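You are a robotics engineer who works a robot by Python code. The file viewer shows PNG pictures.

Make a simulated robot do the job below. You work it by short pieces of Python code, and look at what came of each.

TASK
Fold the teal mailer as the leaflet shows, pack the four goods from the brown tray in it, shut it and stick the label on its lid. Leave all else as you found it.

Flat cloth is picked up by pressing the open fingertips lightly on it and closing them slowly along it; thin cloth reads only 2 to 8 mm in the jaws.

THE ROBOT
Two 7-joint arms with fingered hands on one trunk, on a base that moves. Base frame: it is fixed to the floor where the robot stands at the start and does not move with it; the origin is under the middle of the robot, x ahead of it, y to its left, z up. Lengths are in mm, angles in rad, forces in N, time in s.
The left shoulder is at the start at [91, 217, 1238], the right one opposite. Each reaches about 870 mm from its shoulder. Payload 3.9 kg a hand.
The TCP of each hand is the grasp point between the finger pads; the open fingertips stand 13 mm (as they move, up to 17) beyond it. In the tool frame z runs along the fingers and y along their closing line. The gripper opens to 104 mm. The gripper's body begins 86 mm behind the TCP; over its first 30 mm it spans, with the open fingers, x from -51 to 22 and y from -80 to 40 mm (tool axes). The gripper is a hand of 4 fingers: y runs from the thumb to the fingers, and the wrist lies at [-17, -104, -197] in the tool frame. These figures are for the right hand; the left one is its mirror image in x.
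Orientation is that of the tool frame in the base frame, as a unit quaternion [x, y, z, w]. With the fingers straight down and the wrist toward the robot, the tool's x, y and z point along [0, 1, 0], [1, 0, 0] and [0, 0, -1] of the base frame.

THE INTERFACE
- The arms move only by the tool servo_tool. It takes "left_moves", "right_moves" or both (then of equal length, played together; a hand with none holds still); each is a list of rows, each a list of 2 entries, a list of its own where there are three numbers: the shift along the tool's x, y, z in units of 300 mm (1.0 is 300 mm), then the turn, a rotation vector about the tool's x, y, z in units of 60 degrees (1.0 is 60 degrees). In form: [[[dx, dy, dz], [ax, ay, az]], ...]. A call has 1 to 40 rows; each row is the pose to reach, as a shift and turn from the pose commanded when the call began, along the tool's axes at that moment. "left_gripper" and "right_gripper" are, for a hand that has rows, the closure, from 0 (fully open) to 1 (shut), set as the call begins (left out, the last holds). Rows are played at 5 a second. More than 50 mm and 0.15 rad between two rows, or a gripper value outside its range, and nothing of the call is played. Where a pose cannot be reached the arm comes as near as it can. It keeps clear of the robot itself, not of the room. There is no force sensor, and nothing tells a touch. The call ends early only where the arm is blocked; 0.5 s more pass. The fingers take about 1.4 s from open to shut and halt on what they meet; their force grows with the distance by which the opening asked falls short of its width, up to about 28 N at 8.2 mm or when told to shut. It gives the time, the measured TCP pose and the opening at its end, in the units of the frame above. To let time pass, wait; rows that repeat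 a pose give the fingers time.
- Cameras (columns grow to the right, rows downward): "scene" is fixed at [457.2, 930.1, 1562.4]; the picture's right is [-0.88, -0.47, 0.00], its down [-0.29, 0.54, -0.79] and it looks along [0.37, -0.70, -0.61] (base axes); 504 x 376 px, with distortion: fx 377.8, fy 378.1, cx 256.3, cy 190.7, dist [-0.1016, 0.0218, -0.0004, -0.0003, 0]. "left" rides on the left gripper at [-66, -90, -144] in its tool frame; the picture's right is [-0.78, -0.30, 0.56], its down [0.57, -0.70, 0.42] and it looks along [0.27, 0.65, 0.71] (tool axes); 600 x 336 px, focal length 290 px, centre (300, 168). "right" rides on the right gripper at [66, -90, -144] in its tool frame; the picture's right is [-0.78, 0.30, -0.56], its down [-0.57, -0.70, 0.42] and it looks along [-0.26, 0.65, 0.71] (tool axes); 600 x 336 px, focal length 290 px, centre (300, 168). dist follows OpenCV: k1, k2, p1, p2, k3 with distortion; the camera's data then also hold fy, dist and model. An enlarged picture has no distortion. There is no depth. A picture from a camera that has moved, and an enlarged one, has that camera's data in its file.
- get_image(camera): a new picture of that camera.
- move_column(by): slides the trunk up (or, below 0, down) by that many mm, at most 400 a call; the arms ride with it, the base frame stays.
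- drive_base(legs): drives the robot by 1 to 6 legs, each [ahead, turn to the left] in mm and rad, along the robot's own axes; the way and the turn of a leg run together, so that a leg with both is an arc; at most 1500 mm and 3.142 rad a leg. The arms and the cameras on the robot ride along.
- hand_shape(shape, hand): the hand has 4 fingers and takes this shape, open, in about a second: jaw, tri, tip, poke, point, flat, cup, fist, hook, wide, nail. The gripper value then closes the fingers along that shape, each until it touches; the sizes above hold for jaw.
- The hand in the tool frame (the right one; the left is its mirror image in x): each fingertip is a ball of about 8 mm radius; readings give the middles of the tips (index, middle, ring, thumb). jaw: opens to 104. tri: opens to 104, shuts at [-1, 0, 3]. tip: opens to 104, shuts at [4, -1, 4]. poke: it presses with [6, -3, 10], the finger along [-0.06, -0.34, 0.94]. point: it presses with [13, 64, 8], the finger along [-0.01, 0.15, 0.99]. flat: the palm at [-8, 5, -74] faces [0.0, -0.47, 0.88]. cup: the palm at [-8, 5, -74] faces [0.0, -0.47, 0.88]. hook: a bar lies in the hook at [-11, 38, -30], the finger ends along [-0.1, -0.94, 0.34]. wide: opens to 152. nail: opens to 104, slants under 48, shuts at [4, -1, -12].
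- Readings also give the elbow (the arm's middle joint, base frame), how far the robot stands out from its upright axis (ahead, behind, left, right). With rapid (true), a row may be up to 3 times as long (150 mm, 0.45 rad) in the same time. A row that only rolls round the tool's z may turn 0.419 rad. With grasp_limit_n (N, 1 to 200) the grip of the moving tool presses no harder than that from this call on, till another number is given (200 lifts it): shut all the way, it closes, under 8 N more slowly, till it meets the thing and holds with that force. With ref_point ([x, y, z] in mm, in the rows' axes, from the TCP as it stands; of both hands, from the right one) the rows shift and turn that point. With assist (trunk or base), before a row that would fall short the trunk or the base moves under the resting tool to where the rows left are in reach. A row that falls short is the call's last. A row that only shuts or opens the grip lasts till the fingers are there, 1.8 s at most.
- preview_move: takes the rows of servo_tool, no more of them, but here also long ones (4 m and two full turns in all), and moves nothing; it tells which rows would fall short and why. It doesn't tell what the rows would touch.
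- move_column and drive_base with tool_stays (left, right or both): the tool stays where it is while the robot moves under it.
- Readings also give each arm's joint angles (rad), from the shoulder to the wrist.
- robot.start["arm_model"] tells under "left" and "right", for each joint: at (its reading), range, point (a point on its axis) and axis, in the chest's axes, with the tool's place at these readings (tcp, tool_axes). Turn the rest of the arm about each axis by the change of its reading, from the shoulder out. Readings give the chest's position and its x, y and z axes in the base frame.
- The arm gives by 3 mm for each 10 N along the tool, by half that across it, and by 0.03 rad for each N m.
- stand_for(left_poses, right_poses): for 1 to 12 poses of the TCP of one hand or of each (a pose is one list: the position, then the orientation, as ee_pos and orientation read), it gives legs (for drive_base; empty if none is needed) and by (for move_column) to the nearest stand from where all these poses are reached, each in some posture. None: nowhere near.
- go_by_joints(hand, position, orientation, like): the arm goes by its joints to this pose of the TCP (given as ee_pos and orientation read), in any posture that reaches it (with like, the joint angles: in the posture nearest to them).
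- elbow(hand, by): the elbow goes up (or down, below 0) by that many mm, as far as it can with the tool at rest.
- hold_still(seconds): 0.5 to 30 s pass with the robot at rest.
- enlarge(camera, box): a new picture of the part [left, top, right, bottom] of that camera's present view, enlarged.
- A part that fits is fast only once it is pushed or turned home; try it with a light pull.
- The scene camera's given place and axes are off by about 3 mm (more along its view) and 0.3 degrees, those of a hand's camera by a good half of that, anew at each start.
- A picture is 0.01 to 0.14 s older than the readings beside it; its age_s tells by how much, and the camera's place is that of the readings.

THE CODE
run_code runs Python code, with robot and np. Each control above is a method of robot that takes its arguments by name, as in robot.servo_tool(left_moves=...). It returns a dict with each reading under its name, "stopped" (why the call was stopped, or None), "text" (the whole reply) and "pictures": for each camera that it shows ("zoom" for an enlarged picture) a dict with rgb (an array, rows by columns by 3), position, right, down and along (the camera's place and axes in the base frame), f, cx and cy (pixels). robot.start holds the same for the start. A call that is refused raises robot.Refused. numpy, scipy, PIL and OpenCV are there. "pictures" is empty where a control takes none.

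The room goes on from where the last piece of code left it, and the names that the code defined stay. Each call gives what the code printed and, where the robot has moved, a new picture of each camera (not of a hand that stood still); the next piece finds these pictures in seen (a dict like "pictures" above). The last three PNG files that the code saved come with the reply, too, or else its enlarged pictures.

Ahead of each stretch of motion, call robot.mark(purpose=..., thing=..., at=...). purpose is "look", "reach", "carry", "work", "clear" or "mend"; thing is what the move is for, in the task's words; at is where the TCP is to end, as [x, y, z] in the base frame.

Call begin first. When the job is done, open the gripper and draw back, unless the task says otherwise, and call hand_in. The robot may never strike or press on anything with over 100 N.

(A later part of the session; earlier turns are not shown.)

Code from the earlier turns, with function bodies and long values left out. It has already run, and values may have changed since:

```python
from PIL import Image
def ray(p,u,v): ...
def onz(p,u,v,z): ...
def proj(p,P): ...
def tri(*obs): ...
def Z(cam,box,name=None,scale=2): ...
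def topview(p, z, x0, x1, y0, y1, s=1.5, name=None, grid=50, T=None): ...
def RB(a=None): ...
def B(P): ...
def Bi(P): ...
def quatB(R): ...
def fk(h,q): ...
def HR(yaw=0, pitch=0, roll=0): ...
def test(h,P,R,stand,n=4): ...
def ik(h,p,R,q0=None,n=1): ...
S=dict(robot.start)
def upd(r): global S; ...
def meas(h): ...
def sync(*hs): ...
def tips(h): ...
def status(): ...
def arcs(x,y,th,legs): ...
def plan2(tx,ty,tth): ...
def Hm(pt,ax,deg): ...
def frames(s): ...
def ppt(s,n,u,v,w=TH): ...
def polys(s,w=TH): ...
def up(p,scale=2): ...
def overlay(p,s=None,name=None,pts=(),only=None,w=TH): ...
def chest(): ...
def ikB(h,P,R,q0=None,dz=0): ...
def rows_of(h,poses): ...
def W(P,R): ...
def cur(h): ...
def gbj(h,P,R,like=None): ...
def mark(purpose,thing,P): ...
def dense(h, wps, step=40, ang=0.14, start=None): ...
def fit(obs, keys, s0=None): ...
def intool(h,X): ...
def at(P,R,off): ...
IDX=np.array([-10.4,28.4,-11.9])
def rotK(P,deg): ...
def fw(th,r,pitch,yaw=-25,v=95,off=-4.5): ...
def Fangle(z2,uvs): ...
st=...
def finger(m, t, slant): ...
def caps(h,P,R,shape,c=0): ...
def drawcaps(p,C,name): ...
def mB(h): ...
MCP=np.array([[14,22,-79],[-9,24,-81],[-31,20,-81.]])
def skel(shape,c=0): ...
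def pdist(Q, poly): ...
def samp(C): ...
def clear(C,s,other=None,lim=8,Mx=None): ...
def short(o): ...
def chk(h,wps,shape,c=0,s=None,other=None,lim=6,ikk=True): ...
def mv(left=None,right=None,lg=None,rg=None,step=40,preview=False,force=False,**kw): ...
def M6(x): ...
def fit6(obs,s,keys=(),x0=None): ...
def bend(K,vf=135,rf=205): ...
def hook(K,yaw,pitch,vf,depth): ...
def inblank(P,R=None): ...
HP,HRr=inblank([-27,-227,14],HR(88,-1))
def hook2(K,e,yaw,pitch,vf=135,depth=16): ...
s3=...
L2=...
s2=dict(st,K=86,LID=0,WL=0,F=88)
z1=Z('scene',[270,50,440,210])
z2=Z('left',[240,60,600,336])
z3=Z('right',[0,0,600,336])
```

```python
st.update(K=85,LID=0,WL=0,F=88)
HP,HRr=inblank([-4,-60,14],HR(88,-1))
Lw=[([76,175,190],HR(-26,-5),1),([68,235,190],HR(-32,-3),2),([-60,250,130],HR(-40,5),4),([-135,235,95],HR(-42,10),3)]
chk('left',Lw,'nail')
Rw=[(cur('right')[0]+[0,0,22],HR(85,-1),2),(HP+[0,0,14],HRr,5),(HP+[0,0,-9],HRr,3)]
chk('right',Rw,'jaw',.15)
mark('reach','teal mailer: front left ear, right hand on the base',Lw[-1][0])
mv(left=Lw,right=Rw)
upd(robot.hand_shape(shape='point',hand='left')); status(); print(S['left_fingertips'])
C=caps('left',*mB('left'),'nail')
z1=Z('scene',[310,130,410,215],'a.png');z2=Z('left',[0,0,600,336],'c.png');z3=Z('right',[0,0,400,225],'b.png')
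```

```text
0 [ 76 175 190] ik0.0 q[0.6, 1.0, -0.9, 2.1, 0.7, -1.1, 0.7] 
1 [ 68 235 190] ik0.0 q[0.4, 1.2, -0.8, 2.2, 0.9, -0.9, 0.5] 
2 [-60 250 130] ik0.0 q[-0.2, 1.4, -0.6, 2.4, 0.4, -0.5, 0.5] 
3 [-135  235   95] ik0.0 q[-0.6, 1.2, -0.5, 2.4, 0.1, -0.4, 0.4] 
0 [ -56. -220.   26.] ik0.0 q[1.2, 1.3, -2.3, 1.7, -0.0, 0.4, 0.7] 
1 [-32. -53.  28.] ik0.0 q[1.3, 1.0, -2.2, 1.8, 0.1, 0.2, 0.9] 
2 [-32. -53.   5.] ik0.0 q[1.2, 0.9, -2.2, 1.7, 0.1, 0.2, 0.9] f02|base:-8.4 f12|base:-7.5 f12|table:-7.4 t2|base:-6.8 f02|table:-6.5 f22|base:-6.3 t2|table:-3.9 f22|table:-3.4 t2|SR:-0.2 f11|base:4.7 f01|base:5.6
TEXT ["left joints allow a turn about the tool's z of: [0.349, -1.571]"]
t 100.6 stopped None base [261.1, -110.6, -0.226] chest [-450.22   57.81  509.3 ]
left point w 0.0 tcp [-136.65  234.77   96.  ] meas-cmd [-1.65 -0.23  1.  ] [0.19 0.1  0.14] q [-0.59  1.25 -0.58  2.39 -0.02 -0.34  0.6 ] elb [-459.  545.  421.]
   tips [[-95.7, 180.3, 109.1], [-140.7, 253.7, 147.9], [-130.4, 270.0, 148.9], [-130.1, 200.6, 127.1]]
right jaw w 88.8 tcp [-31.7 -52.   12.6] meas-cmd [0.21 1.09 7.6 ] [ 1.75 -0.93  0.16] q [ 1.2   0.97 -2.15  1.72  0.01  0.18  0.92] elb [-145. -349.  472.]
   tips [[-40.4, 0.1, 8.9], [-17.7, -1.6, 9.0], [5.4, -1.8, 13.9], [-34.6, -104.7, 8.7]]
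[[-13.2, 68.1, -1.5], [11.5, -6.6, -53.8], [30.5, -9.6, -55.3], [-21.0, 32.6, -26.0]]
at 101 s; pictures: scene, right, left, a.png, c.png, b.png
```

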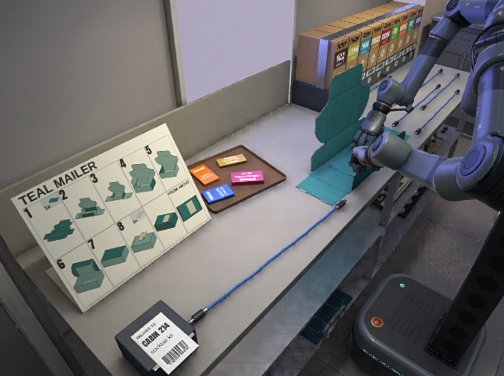

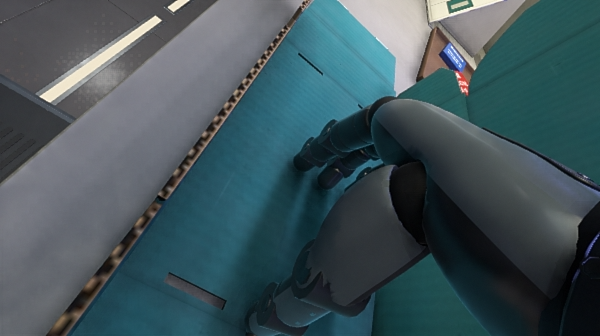

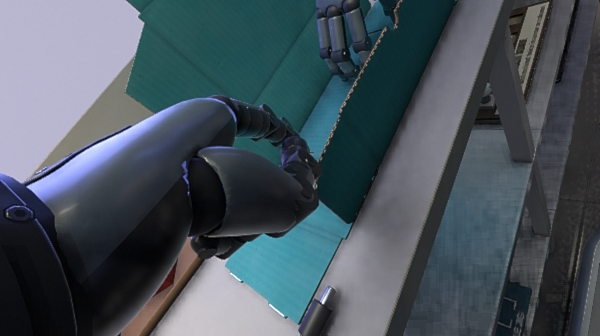

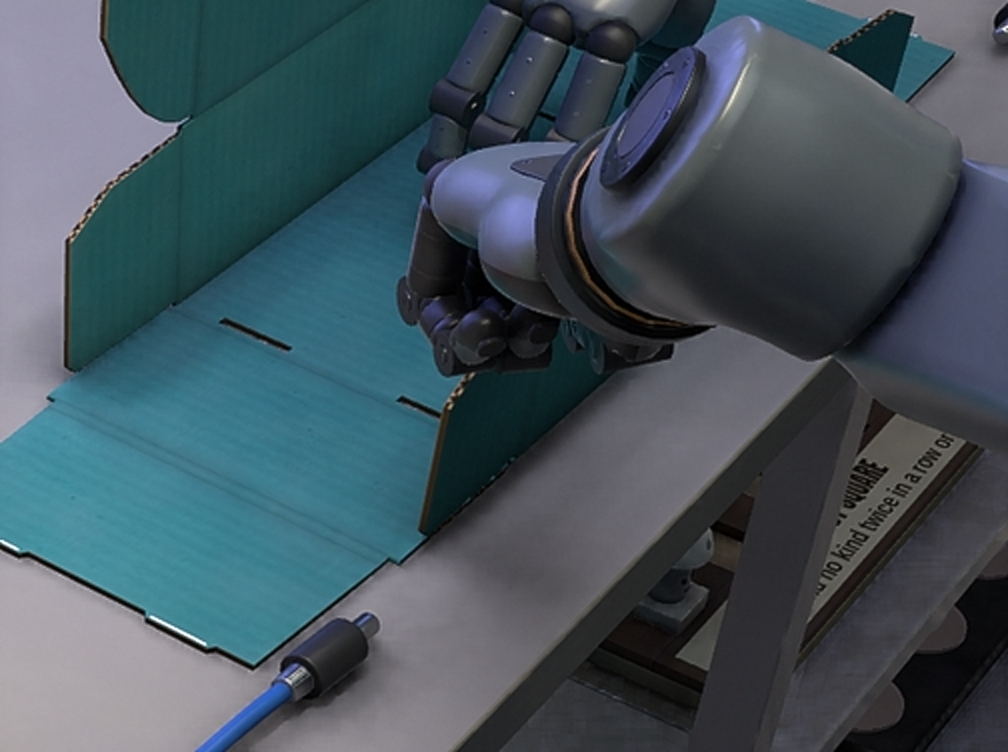

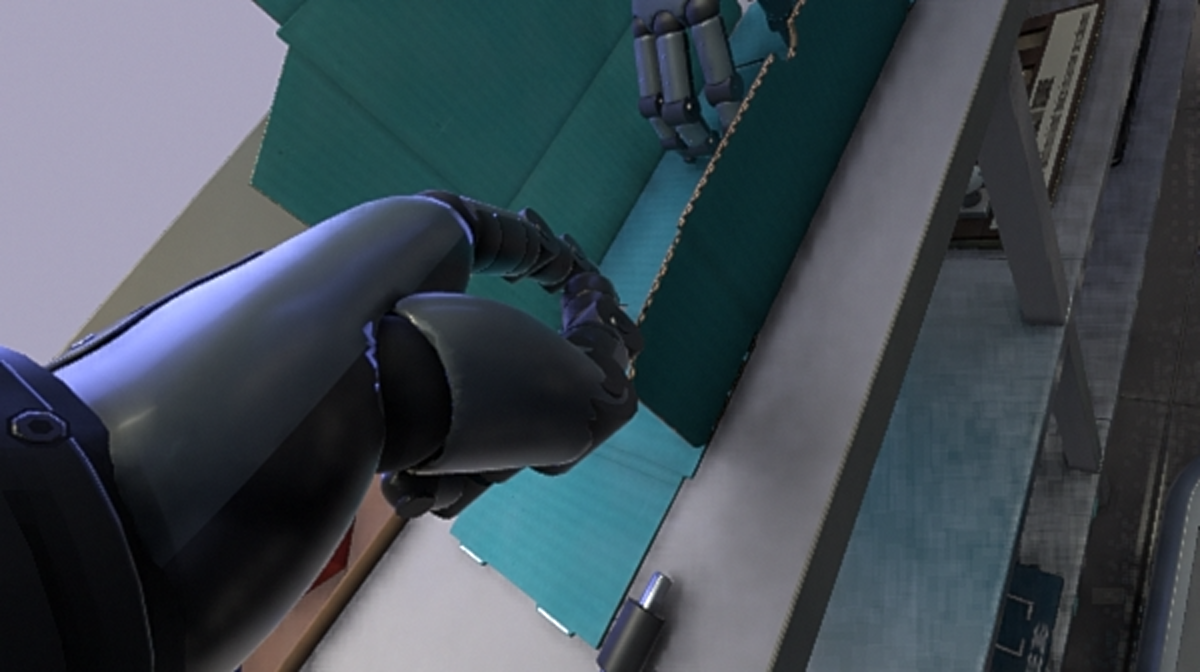

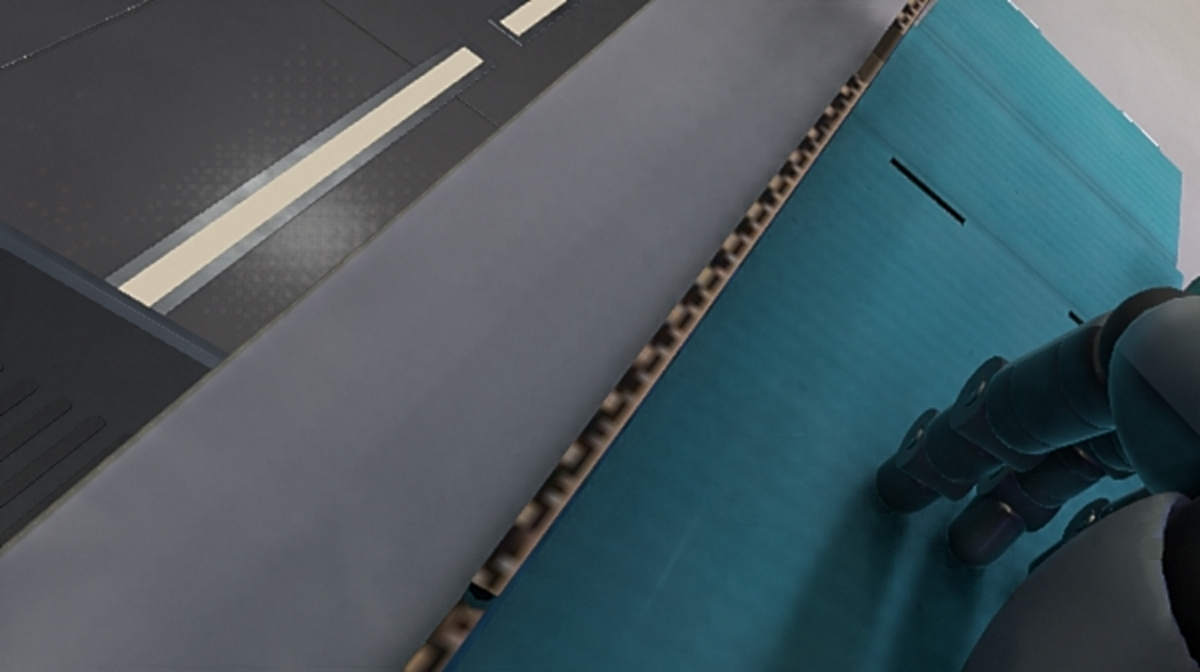

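```python
_sk2=skel
def skel(shape,c=0):
    if shape!='point': return _sk2(shape,c)
    C=[x for x in _sk2('nail') if not(x[0].startswith('f0') or x[0] in('t0','t1','t2'))]
    f=finger(MCP[0],[13,66,-1],-8); T=[[0,-38,-100],[12,-12,-60],[20,15,-37],[21,32.6,-26]]
    for k,r in enumerate((10,9,7.5)): C.append((f'f0{k}',f[k],f[k+1],r))
    for k,r in enumerate((14,11,8.5)): C.append((f't{k}',np.array(T[k],float),np.array(T[k+1],float),r))
    return C
st=fit([(z1,(254,664),'IL',(-71,287.5)),(z1,(399,562),'SL',(-78,203)),(z1,(68,240),'KL',(140,190.5,1.5)),(z1,(446,411),'FL',(-140,190.5,1.5)),(z2,(452,531),'IL',(71,287.5)),(z2,(597,648),'IL',(-71,287.5)),(z2,(251,184),'WL',(275,181.5)),(z2,(770,57),'F',(-157.5,11,1.5))],['du','dv','da','K','LID','F'])
PT=np.array([13,66,-1.])
def mir(h,x): return np.array(x,float)*[-1 if h=='left' else 1,1,1]
def ear(h,name,phi,yaw,pitch,r=58,w=48,off=-7.5,s=None):
    s=dict(s or st); s[name]=phi; g=1 if name[1]=='L' else -1; f=-1 if name[0]=='F' else 1
    Rk=HR(yaw,pitch); return (at(ppt(s,name,f*(76.5+w),g*(118+r),off),Rk,mir(h,PT)),Rk),s
oth=caps('right',*mB('right'),'jaw',.15)
EF=[ear('left','FL',*a) for a in [(-10,-45,10),(15,-48,10),(40,-55,10),(65,-63,10),(90,-72,10),(115,-82,10),(138,-92,10)]]
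chk('left',[e[0] for e in EF],'point',0,[e[1] for e in EF],oth,10)
sF=dict(st,FL=90)
EK=[ear('left','KL',*a,s=sF) for a in [(-10,-88,10),(15,-86,10),(40,-82,10),(65,-76,10),(90,-70,10),(115,-65,10),(138,-60,10)]]
chk('left',[e[0] for e in EK],'point',0,[e[1] for e in EK],oth,10)
```

```text
{'du': -26.4, 'dv': 8.1, 'da': -1.5, 'K': 82.9, 'LID': 13.8, 'F': 89.8} res [1.3 0.7 0.9 2.1 4.7 2.1 2.2 4.3]
0 [-154.  239.   37.] ik0.0 q[-0.5, 1.2, -0.7, 2.2, -0.1, -0.2, 0.5] f02|FL:0.1 f01|FL:1.6
1 [-126.  243.   37.] ik0.0 q[-0.4, 1.2, -0.8, 2.2, 0.0, -0.2, 0.5] f02|FL:0.1 f01|FL:2.9
2 [-95. 238.  37.] ik0.0 q[-0.0, 1.3, -1.0, 2.1, 0.2, -0.1, 0.5] f02|FL:0.1 f01|FL:3.5
3 [-68. 223.  37.] ik0.0 q[0.4, 1.4, -1.4, 2.1, 0.3, -0.0, 0.5] f02|FL:0.1 f01|FL:3.7
4 [-49. 201.  37.] ik0.0 q[0.8, 1.3, -1.8, 2.0, 0.3, 0.1, 0.6] f02|FL:0.1 f01|FL:3.4
5 [-40. 176.  37.] ik0.0 q[1.0, 1.2, -2.0, 1.8, 0.2, 0.2, 0.6] f02|FL:0.1 f01|FL:2.8
6 [-40. 154.  37.] ik0.0 q[1.2, 1.1, -2.1, 1.8, 0.1, 0.3, 0.7] f02|FL:0.1 f01|FL:2.1
0 [ 90. 244.  34.] ik0.0 q[0.8, 0.9, -1.4, 1.0, -0.6, 0.9, 1.2] f01|KL:-5.6 f02|KL:-3.0
1 [ 63. 248.  37.] ik0.0 q[0.7, 1.0, -1.4, 1.2, -0.6, 0.8, 1.2] f01|KL:-2.4 f02|KL:-0.9
2 [ 34. 241.  40.] ik0.0 q[0.6, 1.1, -1.3, 1.4, -0.6, 0.7, 1.3] f01|KL:-0.3 f02|KL:0.1
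3 [  9. 224.  43.] ik0.0 q[0.6, 1.2, -1.3, 1.6, -0.6, 0.5, 1.4] f02|KL:0.1 f01|KL:1.7
4 [ -8. 200.  44.] ik0.0 q[0.6, 1.2, -1.4, 1.7, -0.7, 0.3, 1.5] f02|KL:0.1 f01|KL:3.3
5 [-13. 173.  44.] ik0.0 q[0.6, 1.2, -1.5, 1.7, -0.7, 0.2, 1.6] f02|KL:0.1 f01|KL:4.5 t2|FL:8.0
6 [ -8. 151.  42.] ik0.0 q[0.7, 1.1, -1.6, 1.8, -0.7, -0.0, 1.7] f02|KL:0.1 f01|KL:4.9 t1|FL:6.2 t2|FL:6.5
at 101 s; pictures: none, as the robot has not moved
```

```python
z4=Z('scene',[290,60,400,210]);overlay(z4,st,'a.png');Image.fromarray(z4['rgb']).save('b.png')
```

```text
at 101 s; pictures: a.png, b.png
```

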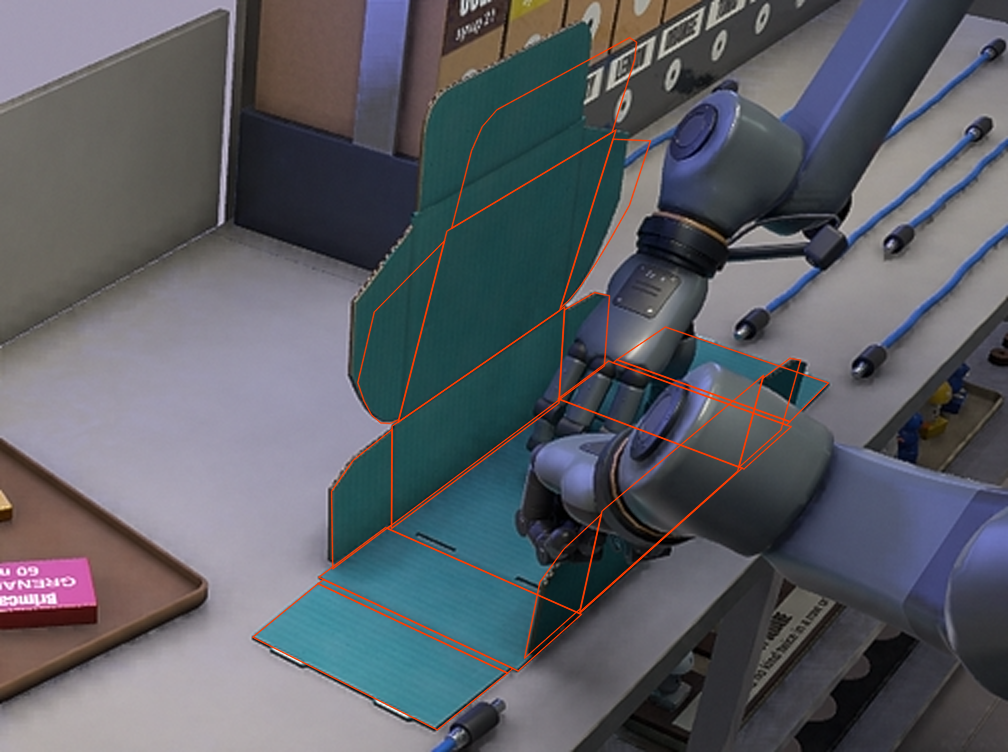

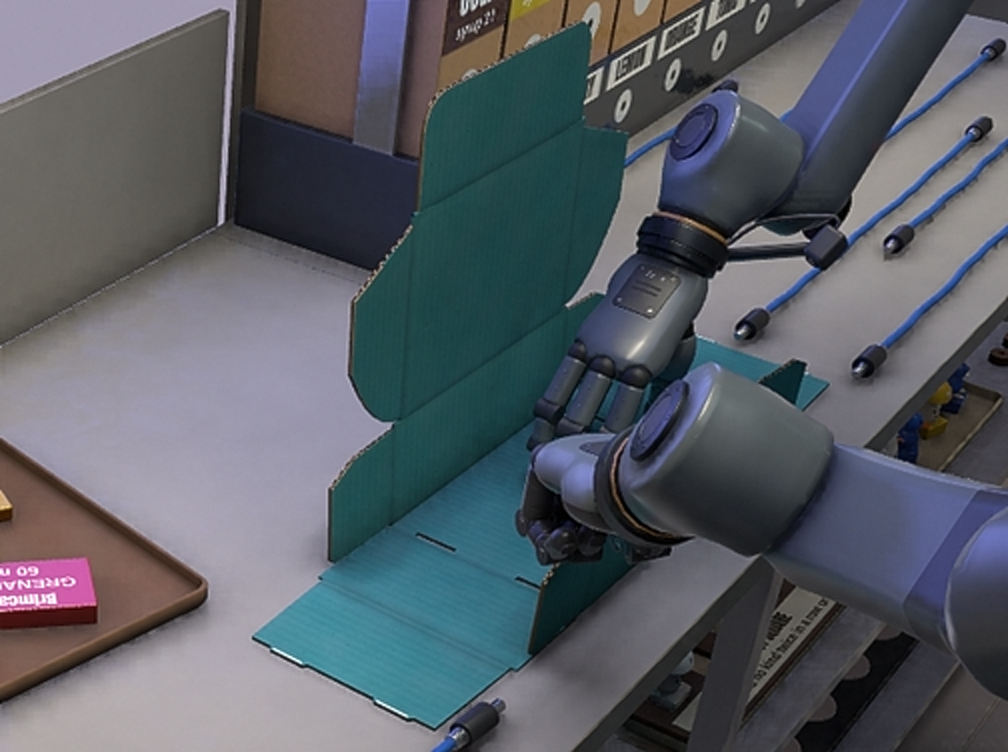

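```python
st.update(K=85,LID=1,F=88.5,dv=7.5)
EF=[ear('left','FL',*a) for a in [(-14,-45,10),(12,-48,10),(38,-55,10),(62,-63,10),(85,-72,10),(105,-80,10),(122,-86,10),(136,-92,10)]]
wps=[(EF[0][0][0]+[0,0,55],EF[0][0][1])]+[e[0] for e in EF]
mark('work','teal mailer: fold the front left ear in',wps[-1][0])
mv(left=wps,step=32); status(); s2=EF[-1][1]
z1=Z('scene',[310,130,410,215]);overlay(z1,s2,'a.png');z2=Z('left',[0,0,600,336]);overlay(z2,s2,'c.png',tips('left')[:1]);z3=Z('right',[200,0,440,135]);overlay(z3,s2,'b.png');
```

```text
TEXT ["left joints allow a turn about the tool's z of: [4.538, -3.316]"]
t 103.5 stopped None base [261.1, -110.6, -0.226] chest [-447.11   56.64  508.9 ]
left point w 0.0 tcp [-40.47 155.37  39.6 ] meas-cmd [-0.56  0.2   1.34] [-0.17  0.05  0.37] q [ 1.23  1.05 -2.19  1.81  0.33  0.32  0.53] elb [-146.  468.  486.]
   tips [[-54.8, 92.5, 51.0], [-29.2, 171.5, 93.5], [-9.9, 174.7, 97.8], [-60.2, 130.7, 69.6]]
right jaw w 89.6 tcp [-29.49 -50.4   12.6 ] meas-cmd [2.43 2.69 7.6 ] [ 1.73 -0.7   0.16] q [ 1.2   0.97 -2.15  1.72  0.01  0.17  0.92] elb [-145. -349.  469.]
   tips [[-38.2, 1.7, 8.9], [-15.9, 2.8, 9.4], [7.7, -0.2, 13.8], [-32.4, -103.1, 8.7]]
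at 104 s; pictures: scene, left, a.png, c.png, b.png
```

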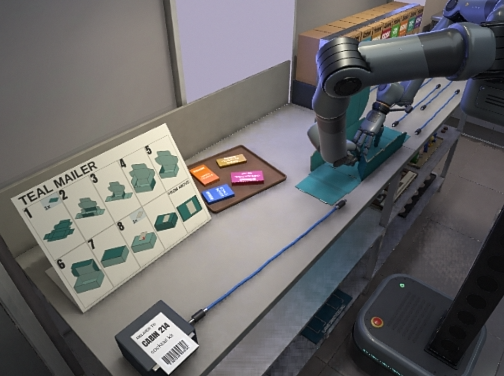

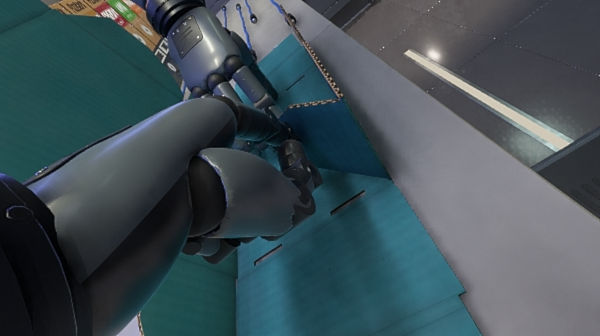

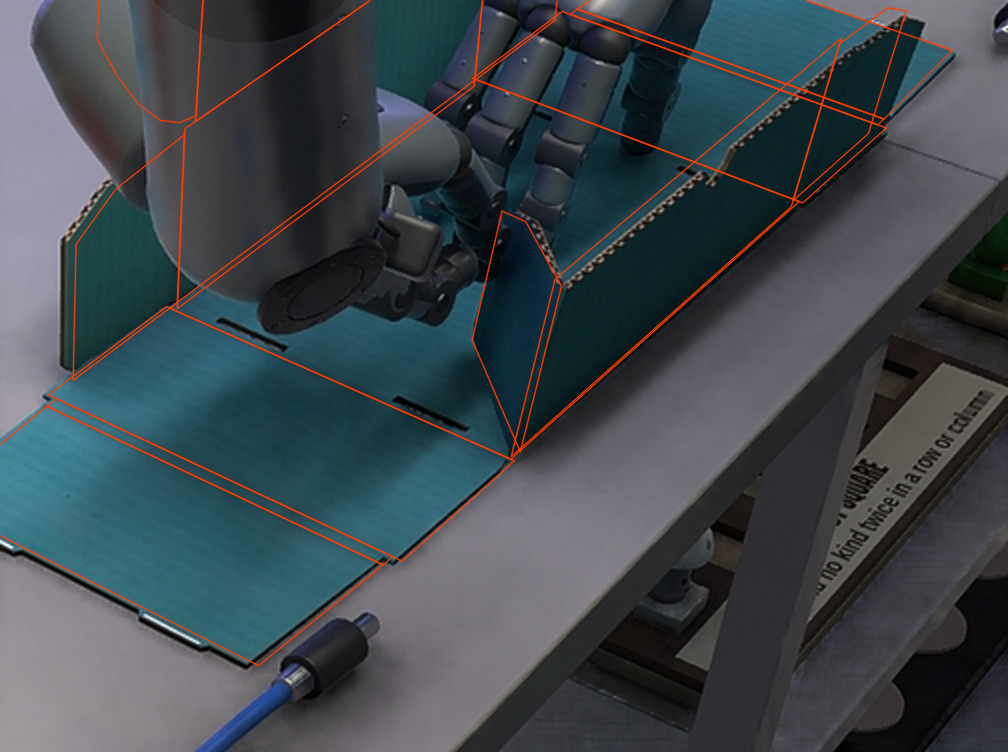

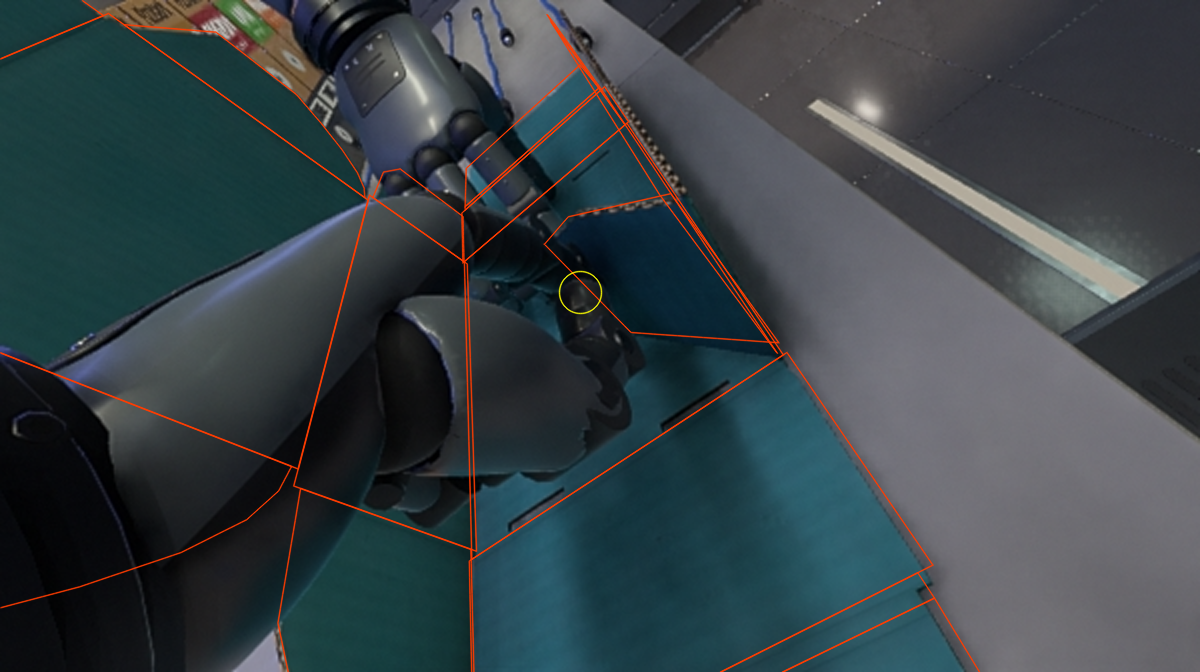

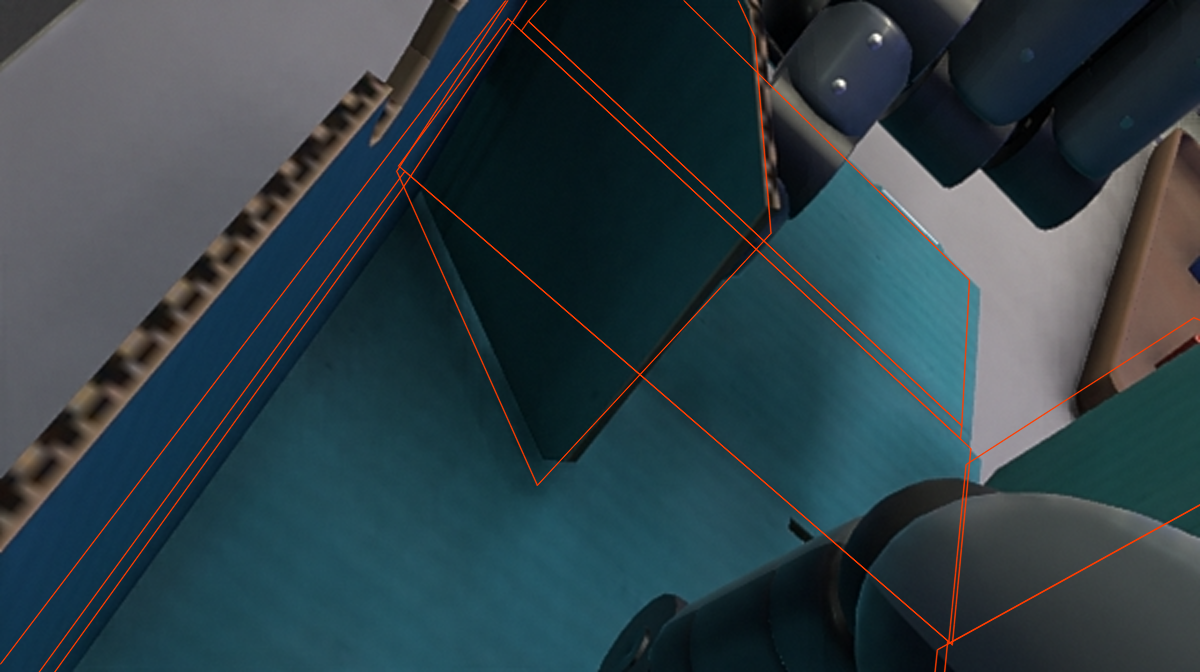

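```python
st.update(du=-24.5,dv=8.5)
E2=[ear('left','FL',*a) for a in [(112,-88,10),(88,-84,10),(66,-82,10)]]
wps=[e[0] for e in E2]+[(at([-10,225,52],HR(-84,10),mir('left',PT)),HR(-84,10))]
mark('clear','teal mailer: let the front left ear spring back',wps[-1][0])
mv(left=wps,step=36); status(); s2=dict(st,FL=88)
z1=Z('scene',[310,130,410,215]);overlay(z1,s2,'a.png');z2=Z('left',[250,0,600,230]);overlay(z2,s2,'c.png',tips('left')[:1]);z3=Z('right',[200,0,440,135]);overlay(z3,s2,'b.png');
```

```text
TEXT ["left joints allow a turn about the tool's z of: [4.363, -0.524]"]
t 105.6 stopped None base [261.1, -110.6, -0.226] chest [-449.58   57.23  509.7 ]
left point w 0.0 tcp [ -6.95 290.5   40.1 ] meas-cmd [-3.1  -0.33  0.55] [ 0.03 -0.15  0.36] q [ 1.19  1.24 -2.24  1.64  0.29  0.58  0.55] elb [-184.  512.  503.]
   tips [[-12.3, 227.5, 51.3], [1.8, 307.9, 94.1], [20.5, 313.7, 98.5], [-23.1, 263.2, 70.0]]
right jaw w 90.7 tcp [-30.36 -48.75  13.5 ] meas-cmd [1.56 4.34 8.5 ] [ 1.86 -0.92  0.16] q [ 1.2   0.96 -2.15  1.72  0.01  0.17  0.92] elb [-144. -351.  468.]
   tips [[-39.0, 3.3, 9.9], [-16.2, 3.1, 10.4], [6.8, 1.5, 14.9], [-33.3, -102.8, 9.6]]
at 106 s; pictures: scene, left, a.png, c.png, b.png
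```

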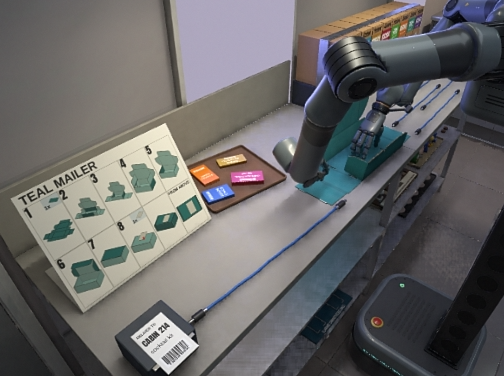

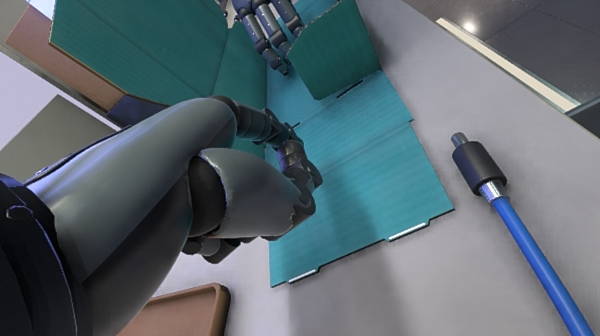

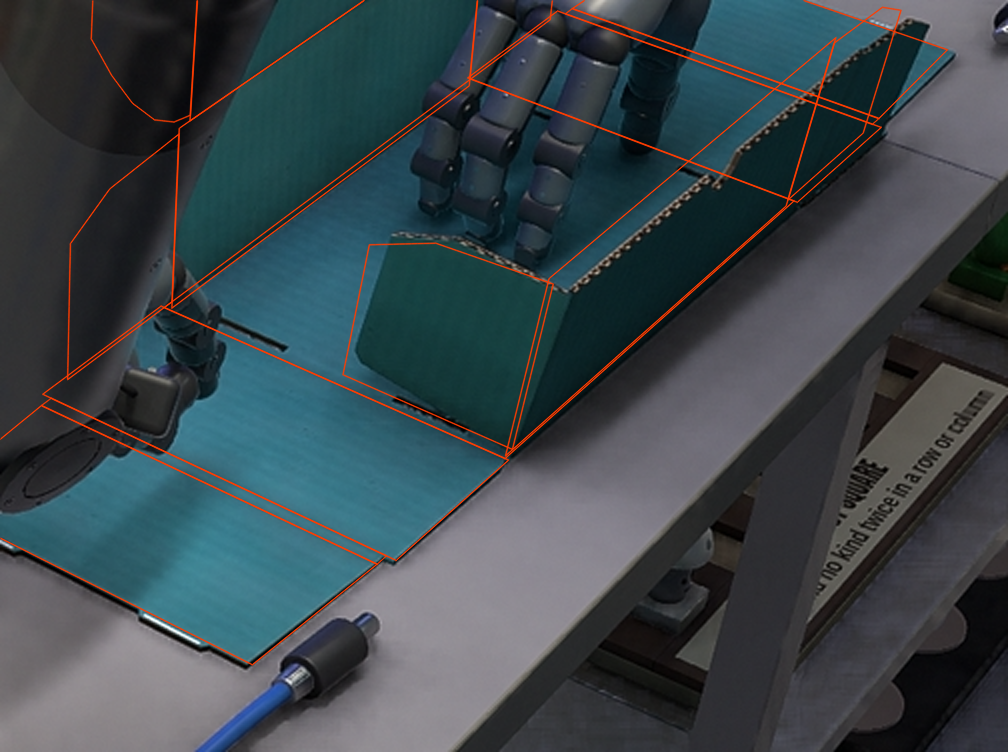

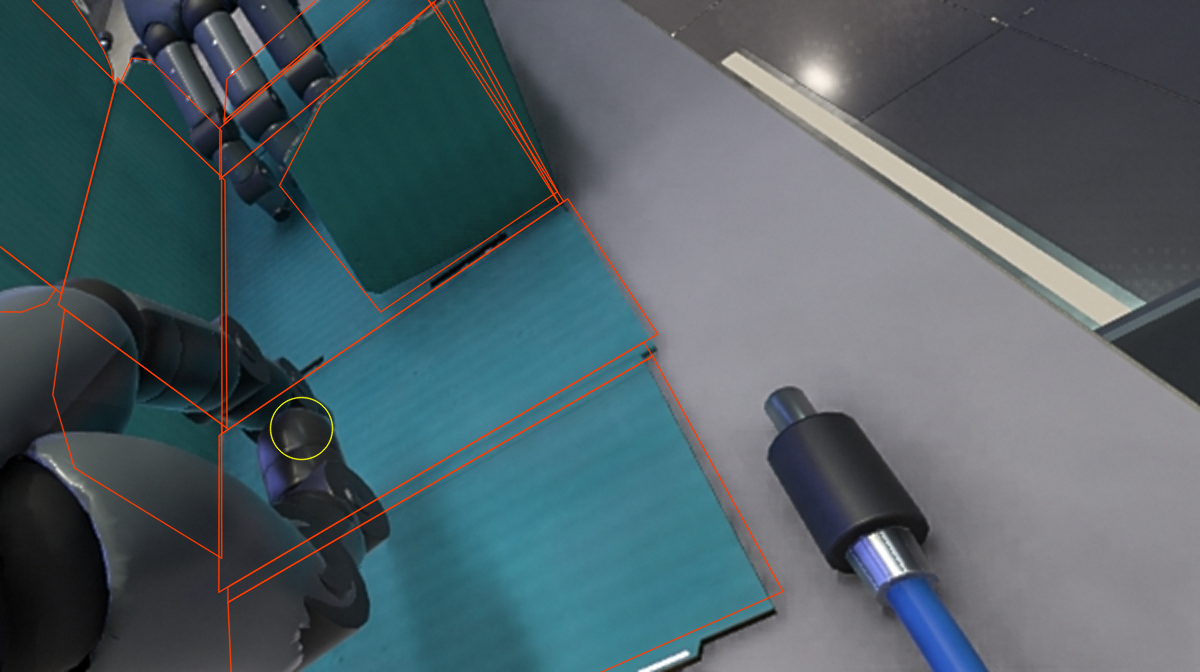

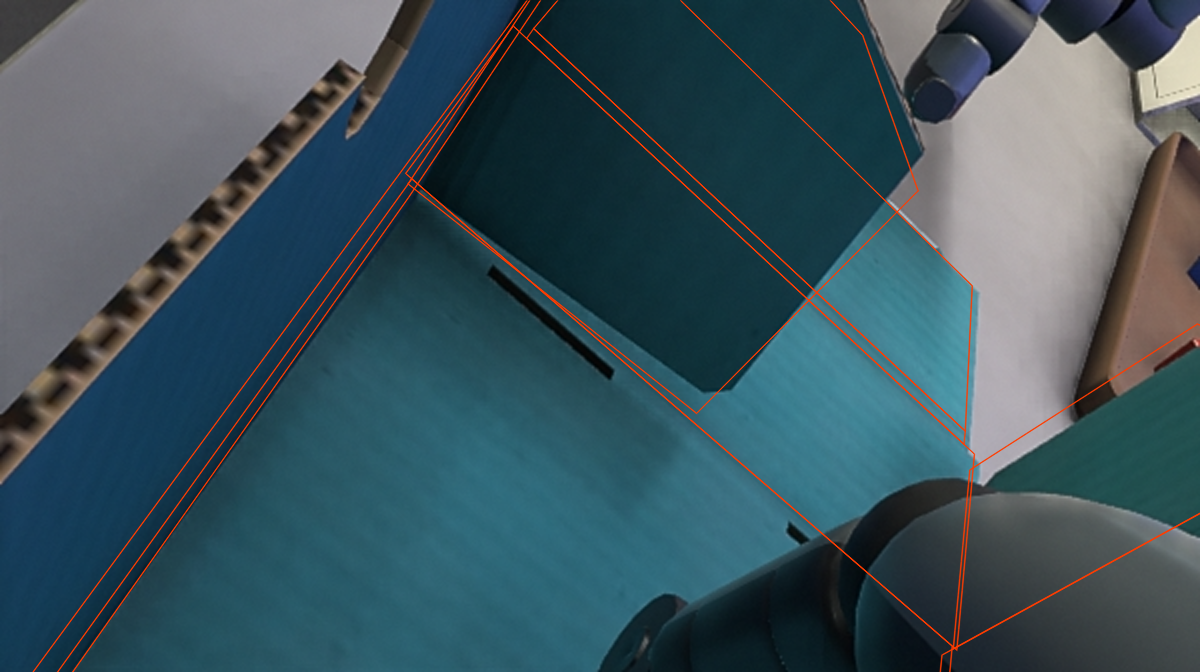

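```python
st=fit([(z1,(249,663),'IL',(-71,287.5)),(z1,(949,53),'IR',(-71,-287.5)),(z1,(392,236),'FL',(-140,190.5,1.5)),(z1,(571,291),'F',(-157.5,118,1.5)),(z1,(910,20),'FR',(-152,-165,1.5)),(z3,(921,154),'FL',(-140,190.5,1.5)),(z3,(345,62),'F',(-157.5,-11,1.5)),(z2,(773,609),'IL',(-71,287.5)),(z2,(289,178),'FL',(-140,190.5,1.5))],['du','dv','da','F','FL'],s2)
overlay(z1,st,'a.png');
```

```text
{'du': -25.7, 'dv': 9.3, 'da': -2.1, 'F': 83.7, 'FL': 91.2} res [1.1 2.1 1.8 1.4 2.4 1.3 0.4 2.1 6.5]
at 106 s; pictures: a.png
```

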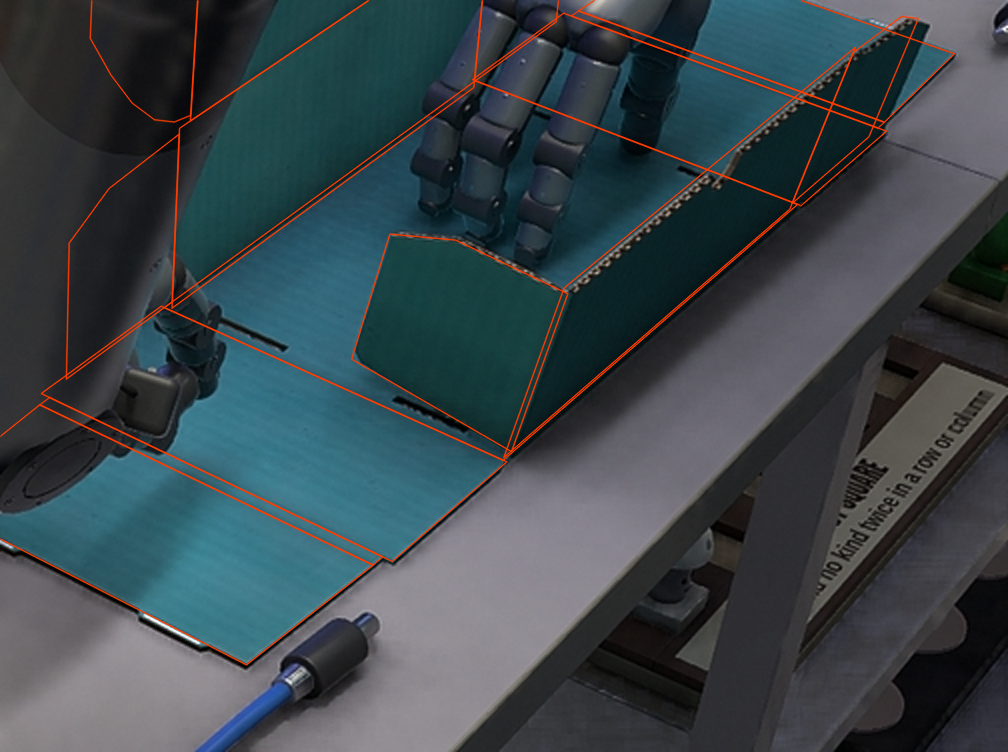

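```python
EK=[ear('left','KL',*a) for a in [(-13,-92,10),(12,-88,10),(38,-82,10),(62,-77,10),(85,-73,10),(105,-70,10),(122,-67,10),(136,-65,10)]]
R1=HR(-90,10); pre=[(at([55,222,52],R1,mir('left',PT)),R1),(at([80,208,51],R1,mir('left',PT)),R1)]
chk('left',pre+[e[0] for e in EK],'point',0,[st,st]+[e[1] for e in EK],oth,7)
EB=[ear('left','KL',*a) for a in [(112,-69,10),(88,-73,10),(66,-77,10)]]
mark('work','teal mailer: fold the back left ear in',EK[-1][0][0])
mv(left=pre+[e[0] for e in EK],step=34); status(); s2=EK[-1][1]
z1=Z('scene',[310,130,410,215]);overlay(z1,s2,'a.png');z2=Z('left',[0,0,600,336]);overlay(z2,s2,'c.png',tips('left')[:1]);z3=Z('right',[200,0,600,225]);overlay(z3,s2,'b.png');
```

```text
0 [ 68. 287.  40.] ik0.0 q[1.2, 1.0, -2.3, 1.3, 0.3, 0.8, 0.7] 
1 [ 93. 273.  39.] ik0.0 q[1.2, 0.9, -2.3, 1.1, 0.3, 0.9, 0.7] 
2 [ 98. 242.  35.] ik0.0 q[1.2, 0.8, -2.3, 1.1, 0.3, 0.9, 0.7] f01|KL:-4.8 f02|KL:-2.4
3 [ 69. 248.  37.] ik0.0 q[1.2, 1.0, -2.3, 1.3, 0.3, 0.7, 0.7] f01|KL:-2.0 f02|KL:-0.5
4 [ 36. 243.  39.] ik0.0 q[1.2, 1.1, -2.2, 1.6, 0.3, 0.5, 0.6] f01|KL:-0.1 f02|KL:0.1
5 [ 12. 227.  41.] ik0.0 q[1.1, 1.2, -2.1, 1.7, 0.4, 0.4, 0.6] f02|KL:0.1 f01|KL:1.7
6 [ -4. 206.  42.] ik0.0 q[1.0, 1.2, -1.9, 1.8, 0.4, 0.2, 0.6] f02|KL:0.1 f01|KL:3.1
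7 [ -9. 185.  42.] ik0.0 q[0.9, 1.2, -1.8, 1.9, 0.4, 0.1, 0.5] f02|KL:0.1 f01|KL:4.0
8 [ -9. 168.  42.] ik0.0 q[0.8, 1.2, -1.7, 1.9, 0.4, -0.0, 0.6] f02|KL:0.1 f01|KL:4.4
9 [ -4. 155.  41.] ik0.0 q[0.7, 1.2, -1.6, 1.9, 0.3, -0.1, 0.6] f02|KL:0.1 f01|KL:4.4
TEXT ["left joints allow a turn about the tool's z of: [5.061, -2.618]"]
t 108.5 stopped None base [261.1, -110.6, -0.226] chest [-449.84   57.48  509.9 ]
left point w 95.9 tcp [ -5.75 155.14  42.3 ] meas-cmd [-1.53  0.39  1.35] [-0.19  0.06  0.23] q [ 0.73  1.16 -1.62  1.91  0.28 -0.07  0.65] elb [-219.  512.  420.]
   tips [[9.6, 93.9, 53.7], [-2.9, 174.7, 96.2], [12.9, 186.2, 100.5], [-12.1, 124.3, 72.4]]
right jaw w 87.3 tcp [-31.29 -47.72  13.  ] meas-cmd [0.62 5.37 8.  ] [ 1.74 -0.81  0.39] q [ 1.2   0.96 -2.15  1.72  0.01  0.17  0.92] elb [-144. -351.  468.]
   tips [[-40.2, 4.3, 9.3], [-17.6, 3.2, 10.2], [5.7, 2.6, 14.2], [-34.6, -100.2, 9.0]]
at 108 s; pictures: scene, right, left, a.png, c.png, b.png
```

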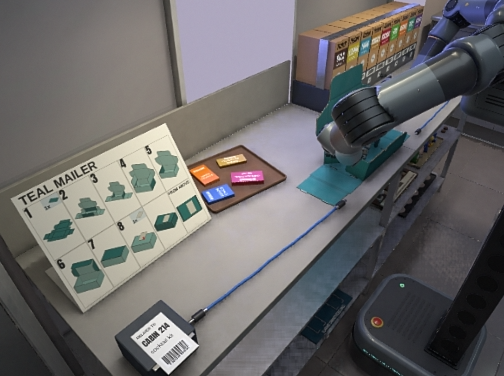

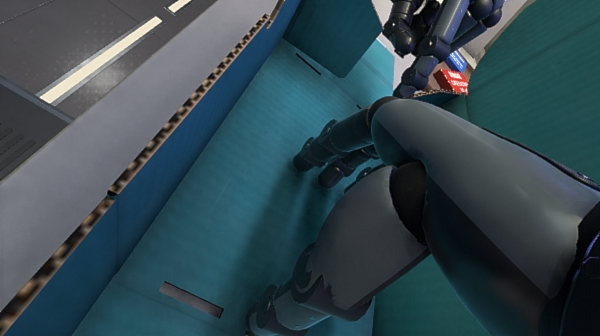

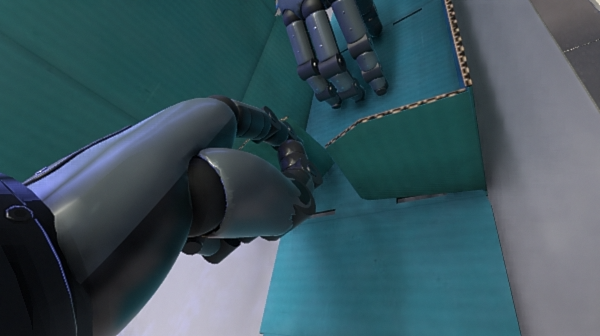

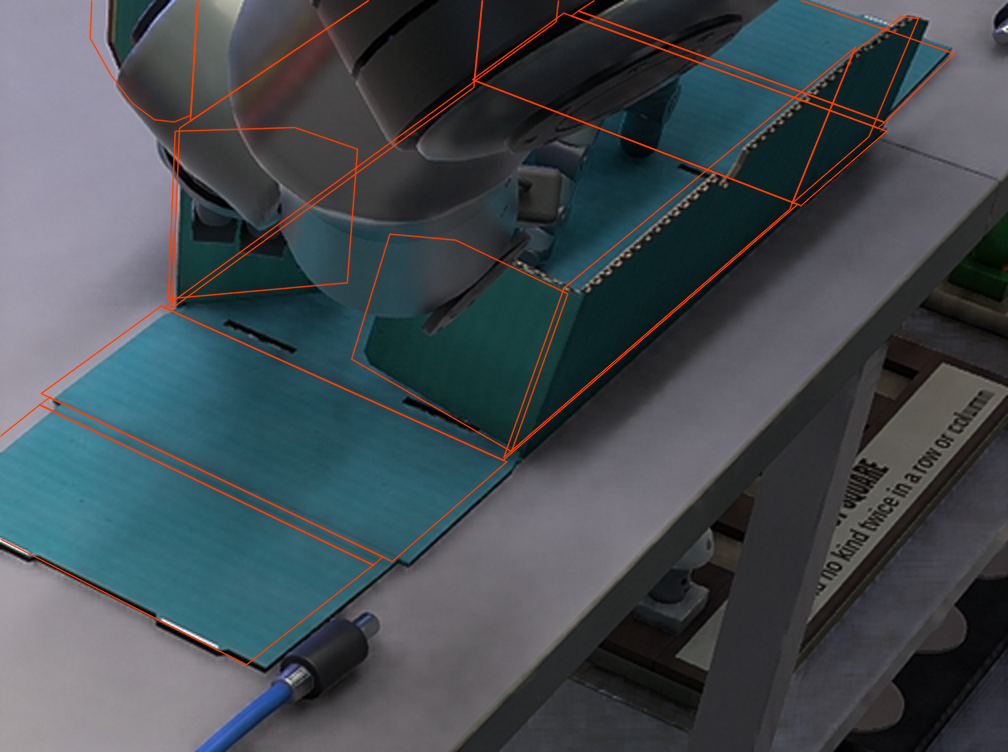

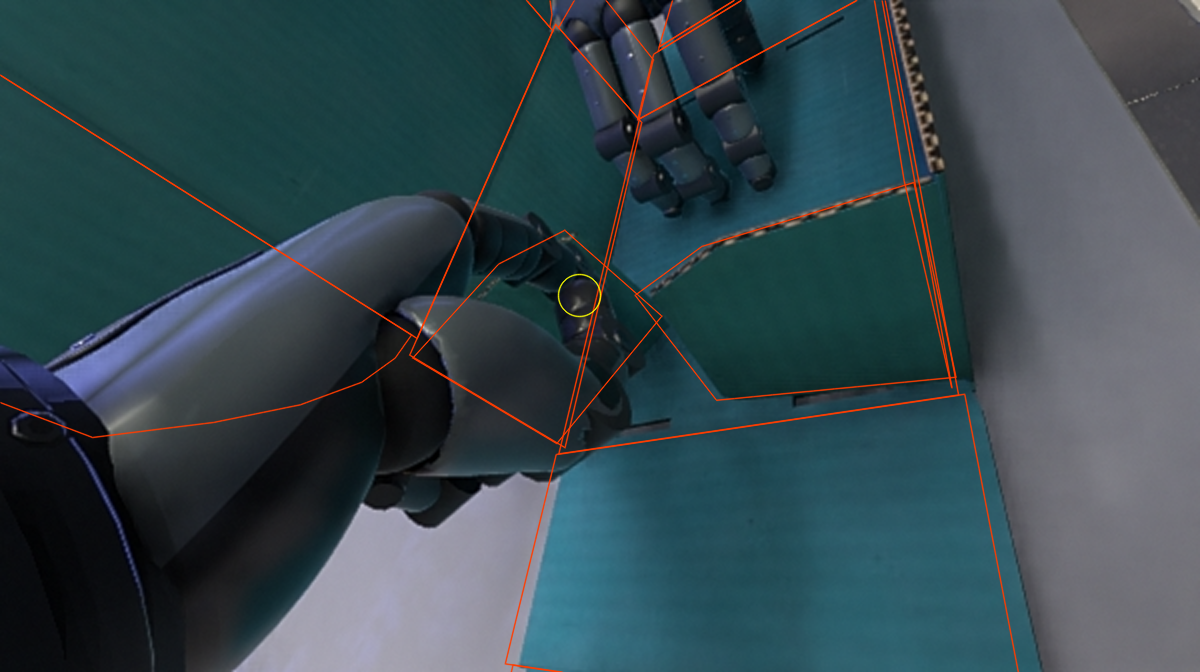

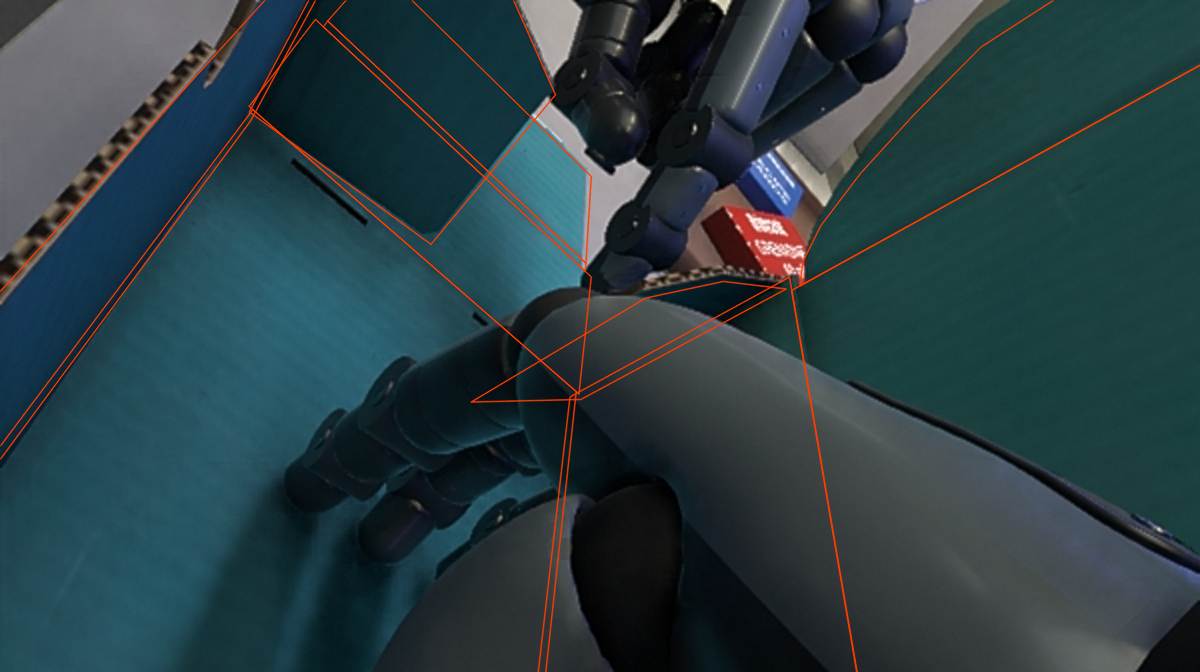

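```python
st.update(du=-28.5,dv=9.5,da=-1.2,KL=89,FL=91,F=83,K=84)
EB=[ear('left','KL',*a) for a in [(112,-69,10),(88,-73,8),(76,-75,6)]]
RL=HR(-72,-5); PL=mir('left',PT); hp=inblank([0,12,0])[0]
Lw=[e[0] for e in EB]+[(EB[-1][0][0]+[0,0,55],HR(-75,2),2),(at(hp+[0,40,105],RL,PL),RL,3),(at(hp+[0,2,30],RL,PL),RL,3),(at(hp+[0,0,13],RL,PL),RL,1),(at(hp+[0,0,3],RL,PL),RL,2)]
r0=cur('right')[0]
Rw=[(r0,HR(88,-1),3),(r0+[0,-10,45],HR(86,0),1),(r0+[0,-45,105],HR(78,2),2),([-90,-190,115],HR(58,6),4),([-150,-225,100],HR(45,10),3)]
DL=dense('left',Lw);DR=dense('right',Rw);DR+=[DR[-1]]*(len(DL)-len(DR))
tb=lambda D:[(Bi(p),RB().T@R) for p,R in D]
chk('left',tb(DL),'point',0,st,tuple(caps('right',*x,'jaw',.15) for x in tb(DR)),5,False)
chk('right',tb(DR),'jaw',.15,st,None,5,False)
mv(left=Lw,right=Rw,preview=True)
```

```text
0 [-13. 179.  43.]  f01|KL:-4.9 f02|KL:0.8
1 [ -8. 204.  45.]  f02|KL:1.1 f01|KL:3.9
2 [ -2. 216.  47.]  
3 [ -2. 216.  74.]  
4 [ -2. 216. 102.]  
5 [-14. 187. 105.]  
6 [-25. 158. 107.]  
7 [-36. 128. 110.]  
8 [-36. 115.  85.]  
9 [-36. 103.  60.]  
10 [-36.  90.  35.]  
11 [-36.  88.  18.]  f02|base:2.6
12 [-36.  88.  13.]  f02|base:-2.4 f02|table:0.5
13 [-36.  88.   8.]  f02|base:-7.4 f02|table:-4.5
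0 [-32. -53.   5.]  f02|base:-8.4 f12|base:-7.5 f12|table:-7.4 t2|base:-6.8 f02|table:-6.5 f22|base:-6.3 t2|table:-3.9 f22|table:-3.4 t2|SR:-2.7 f11|base:4.7
1 [-32. -53.   5.]  f02|base:-8.4 f12|base:-7.5 f12|table:-7.4 t2|base:-6.8 f02|table:-6.5 f22|base:-6.3 t2|table:-3.9 f22|table:-3.4 t2|SR:-2.7 f11|base:4.7
2 [-32. -53.   5.]  f02|base:-8.4 f12|base:-7.5 f12|table:-7.4 t2|base:-6.8 f02|table:-6.5 f22|base:-6.3 t2|table:-3.9 f22|table:-3.4 t2|SR:-2.7 f11|base:4.7
3 [-32. -58.  28.]  
4 [-32. -63.  50.]  
5 [-32. -81.  80.]  
6 [-32. -98. 110.]  
7 [ -46. -121.  111.]  
8 [ -61. -144.  112.]  
9 [ -75. -167.  114.]  
10 [ -90. -190.  115.]  
11 [-110. -202.  110.]  
12 [-130. -213.  105.]  
13 [-150. -225.  100.]  
14 rows every row is in reach
at 108 s; pictures: scene
```

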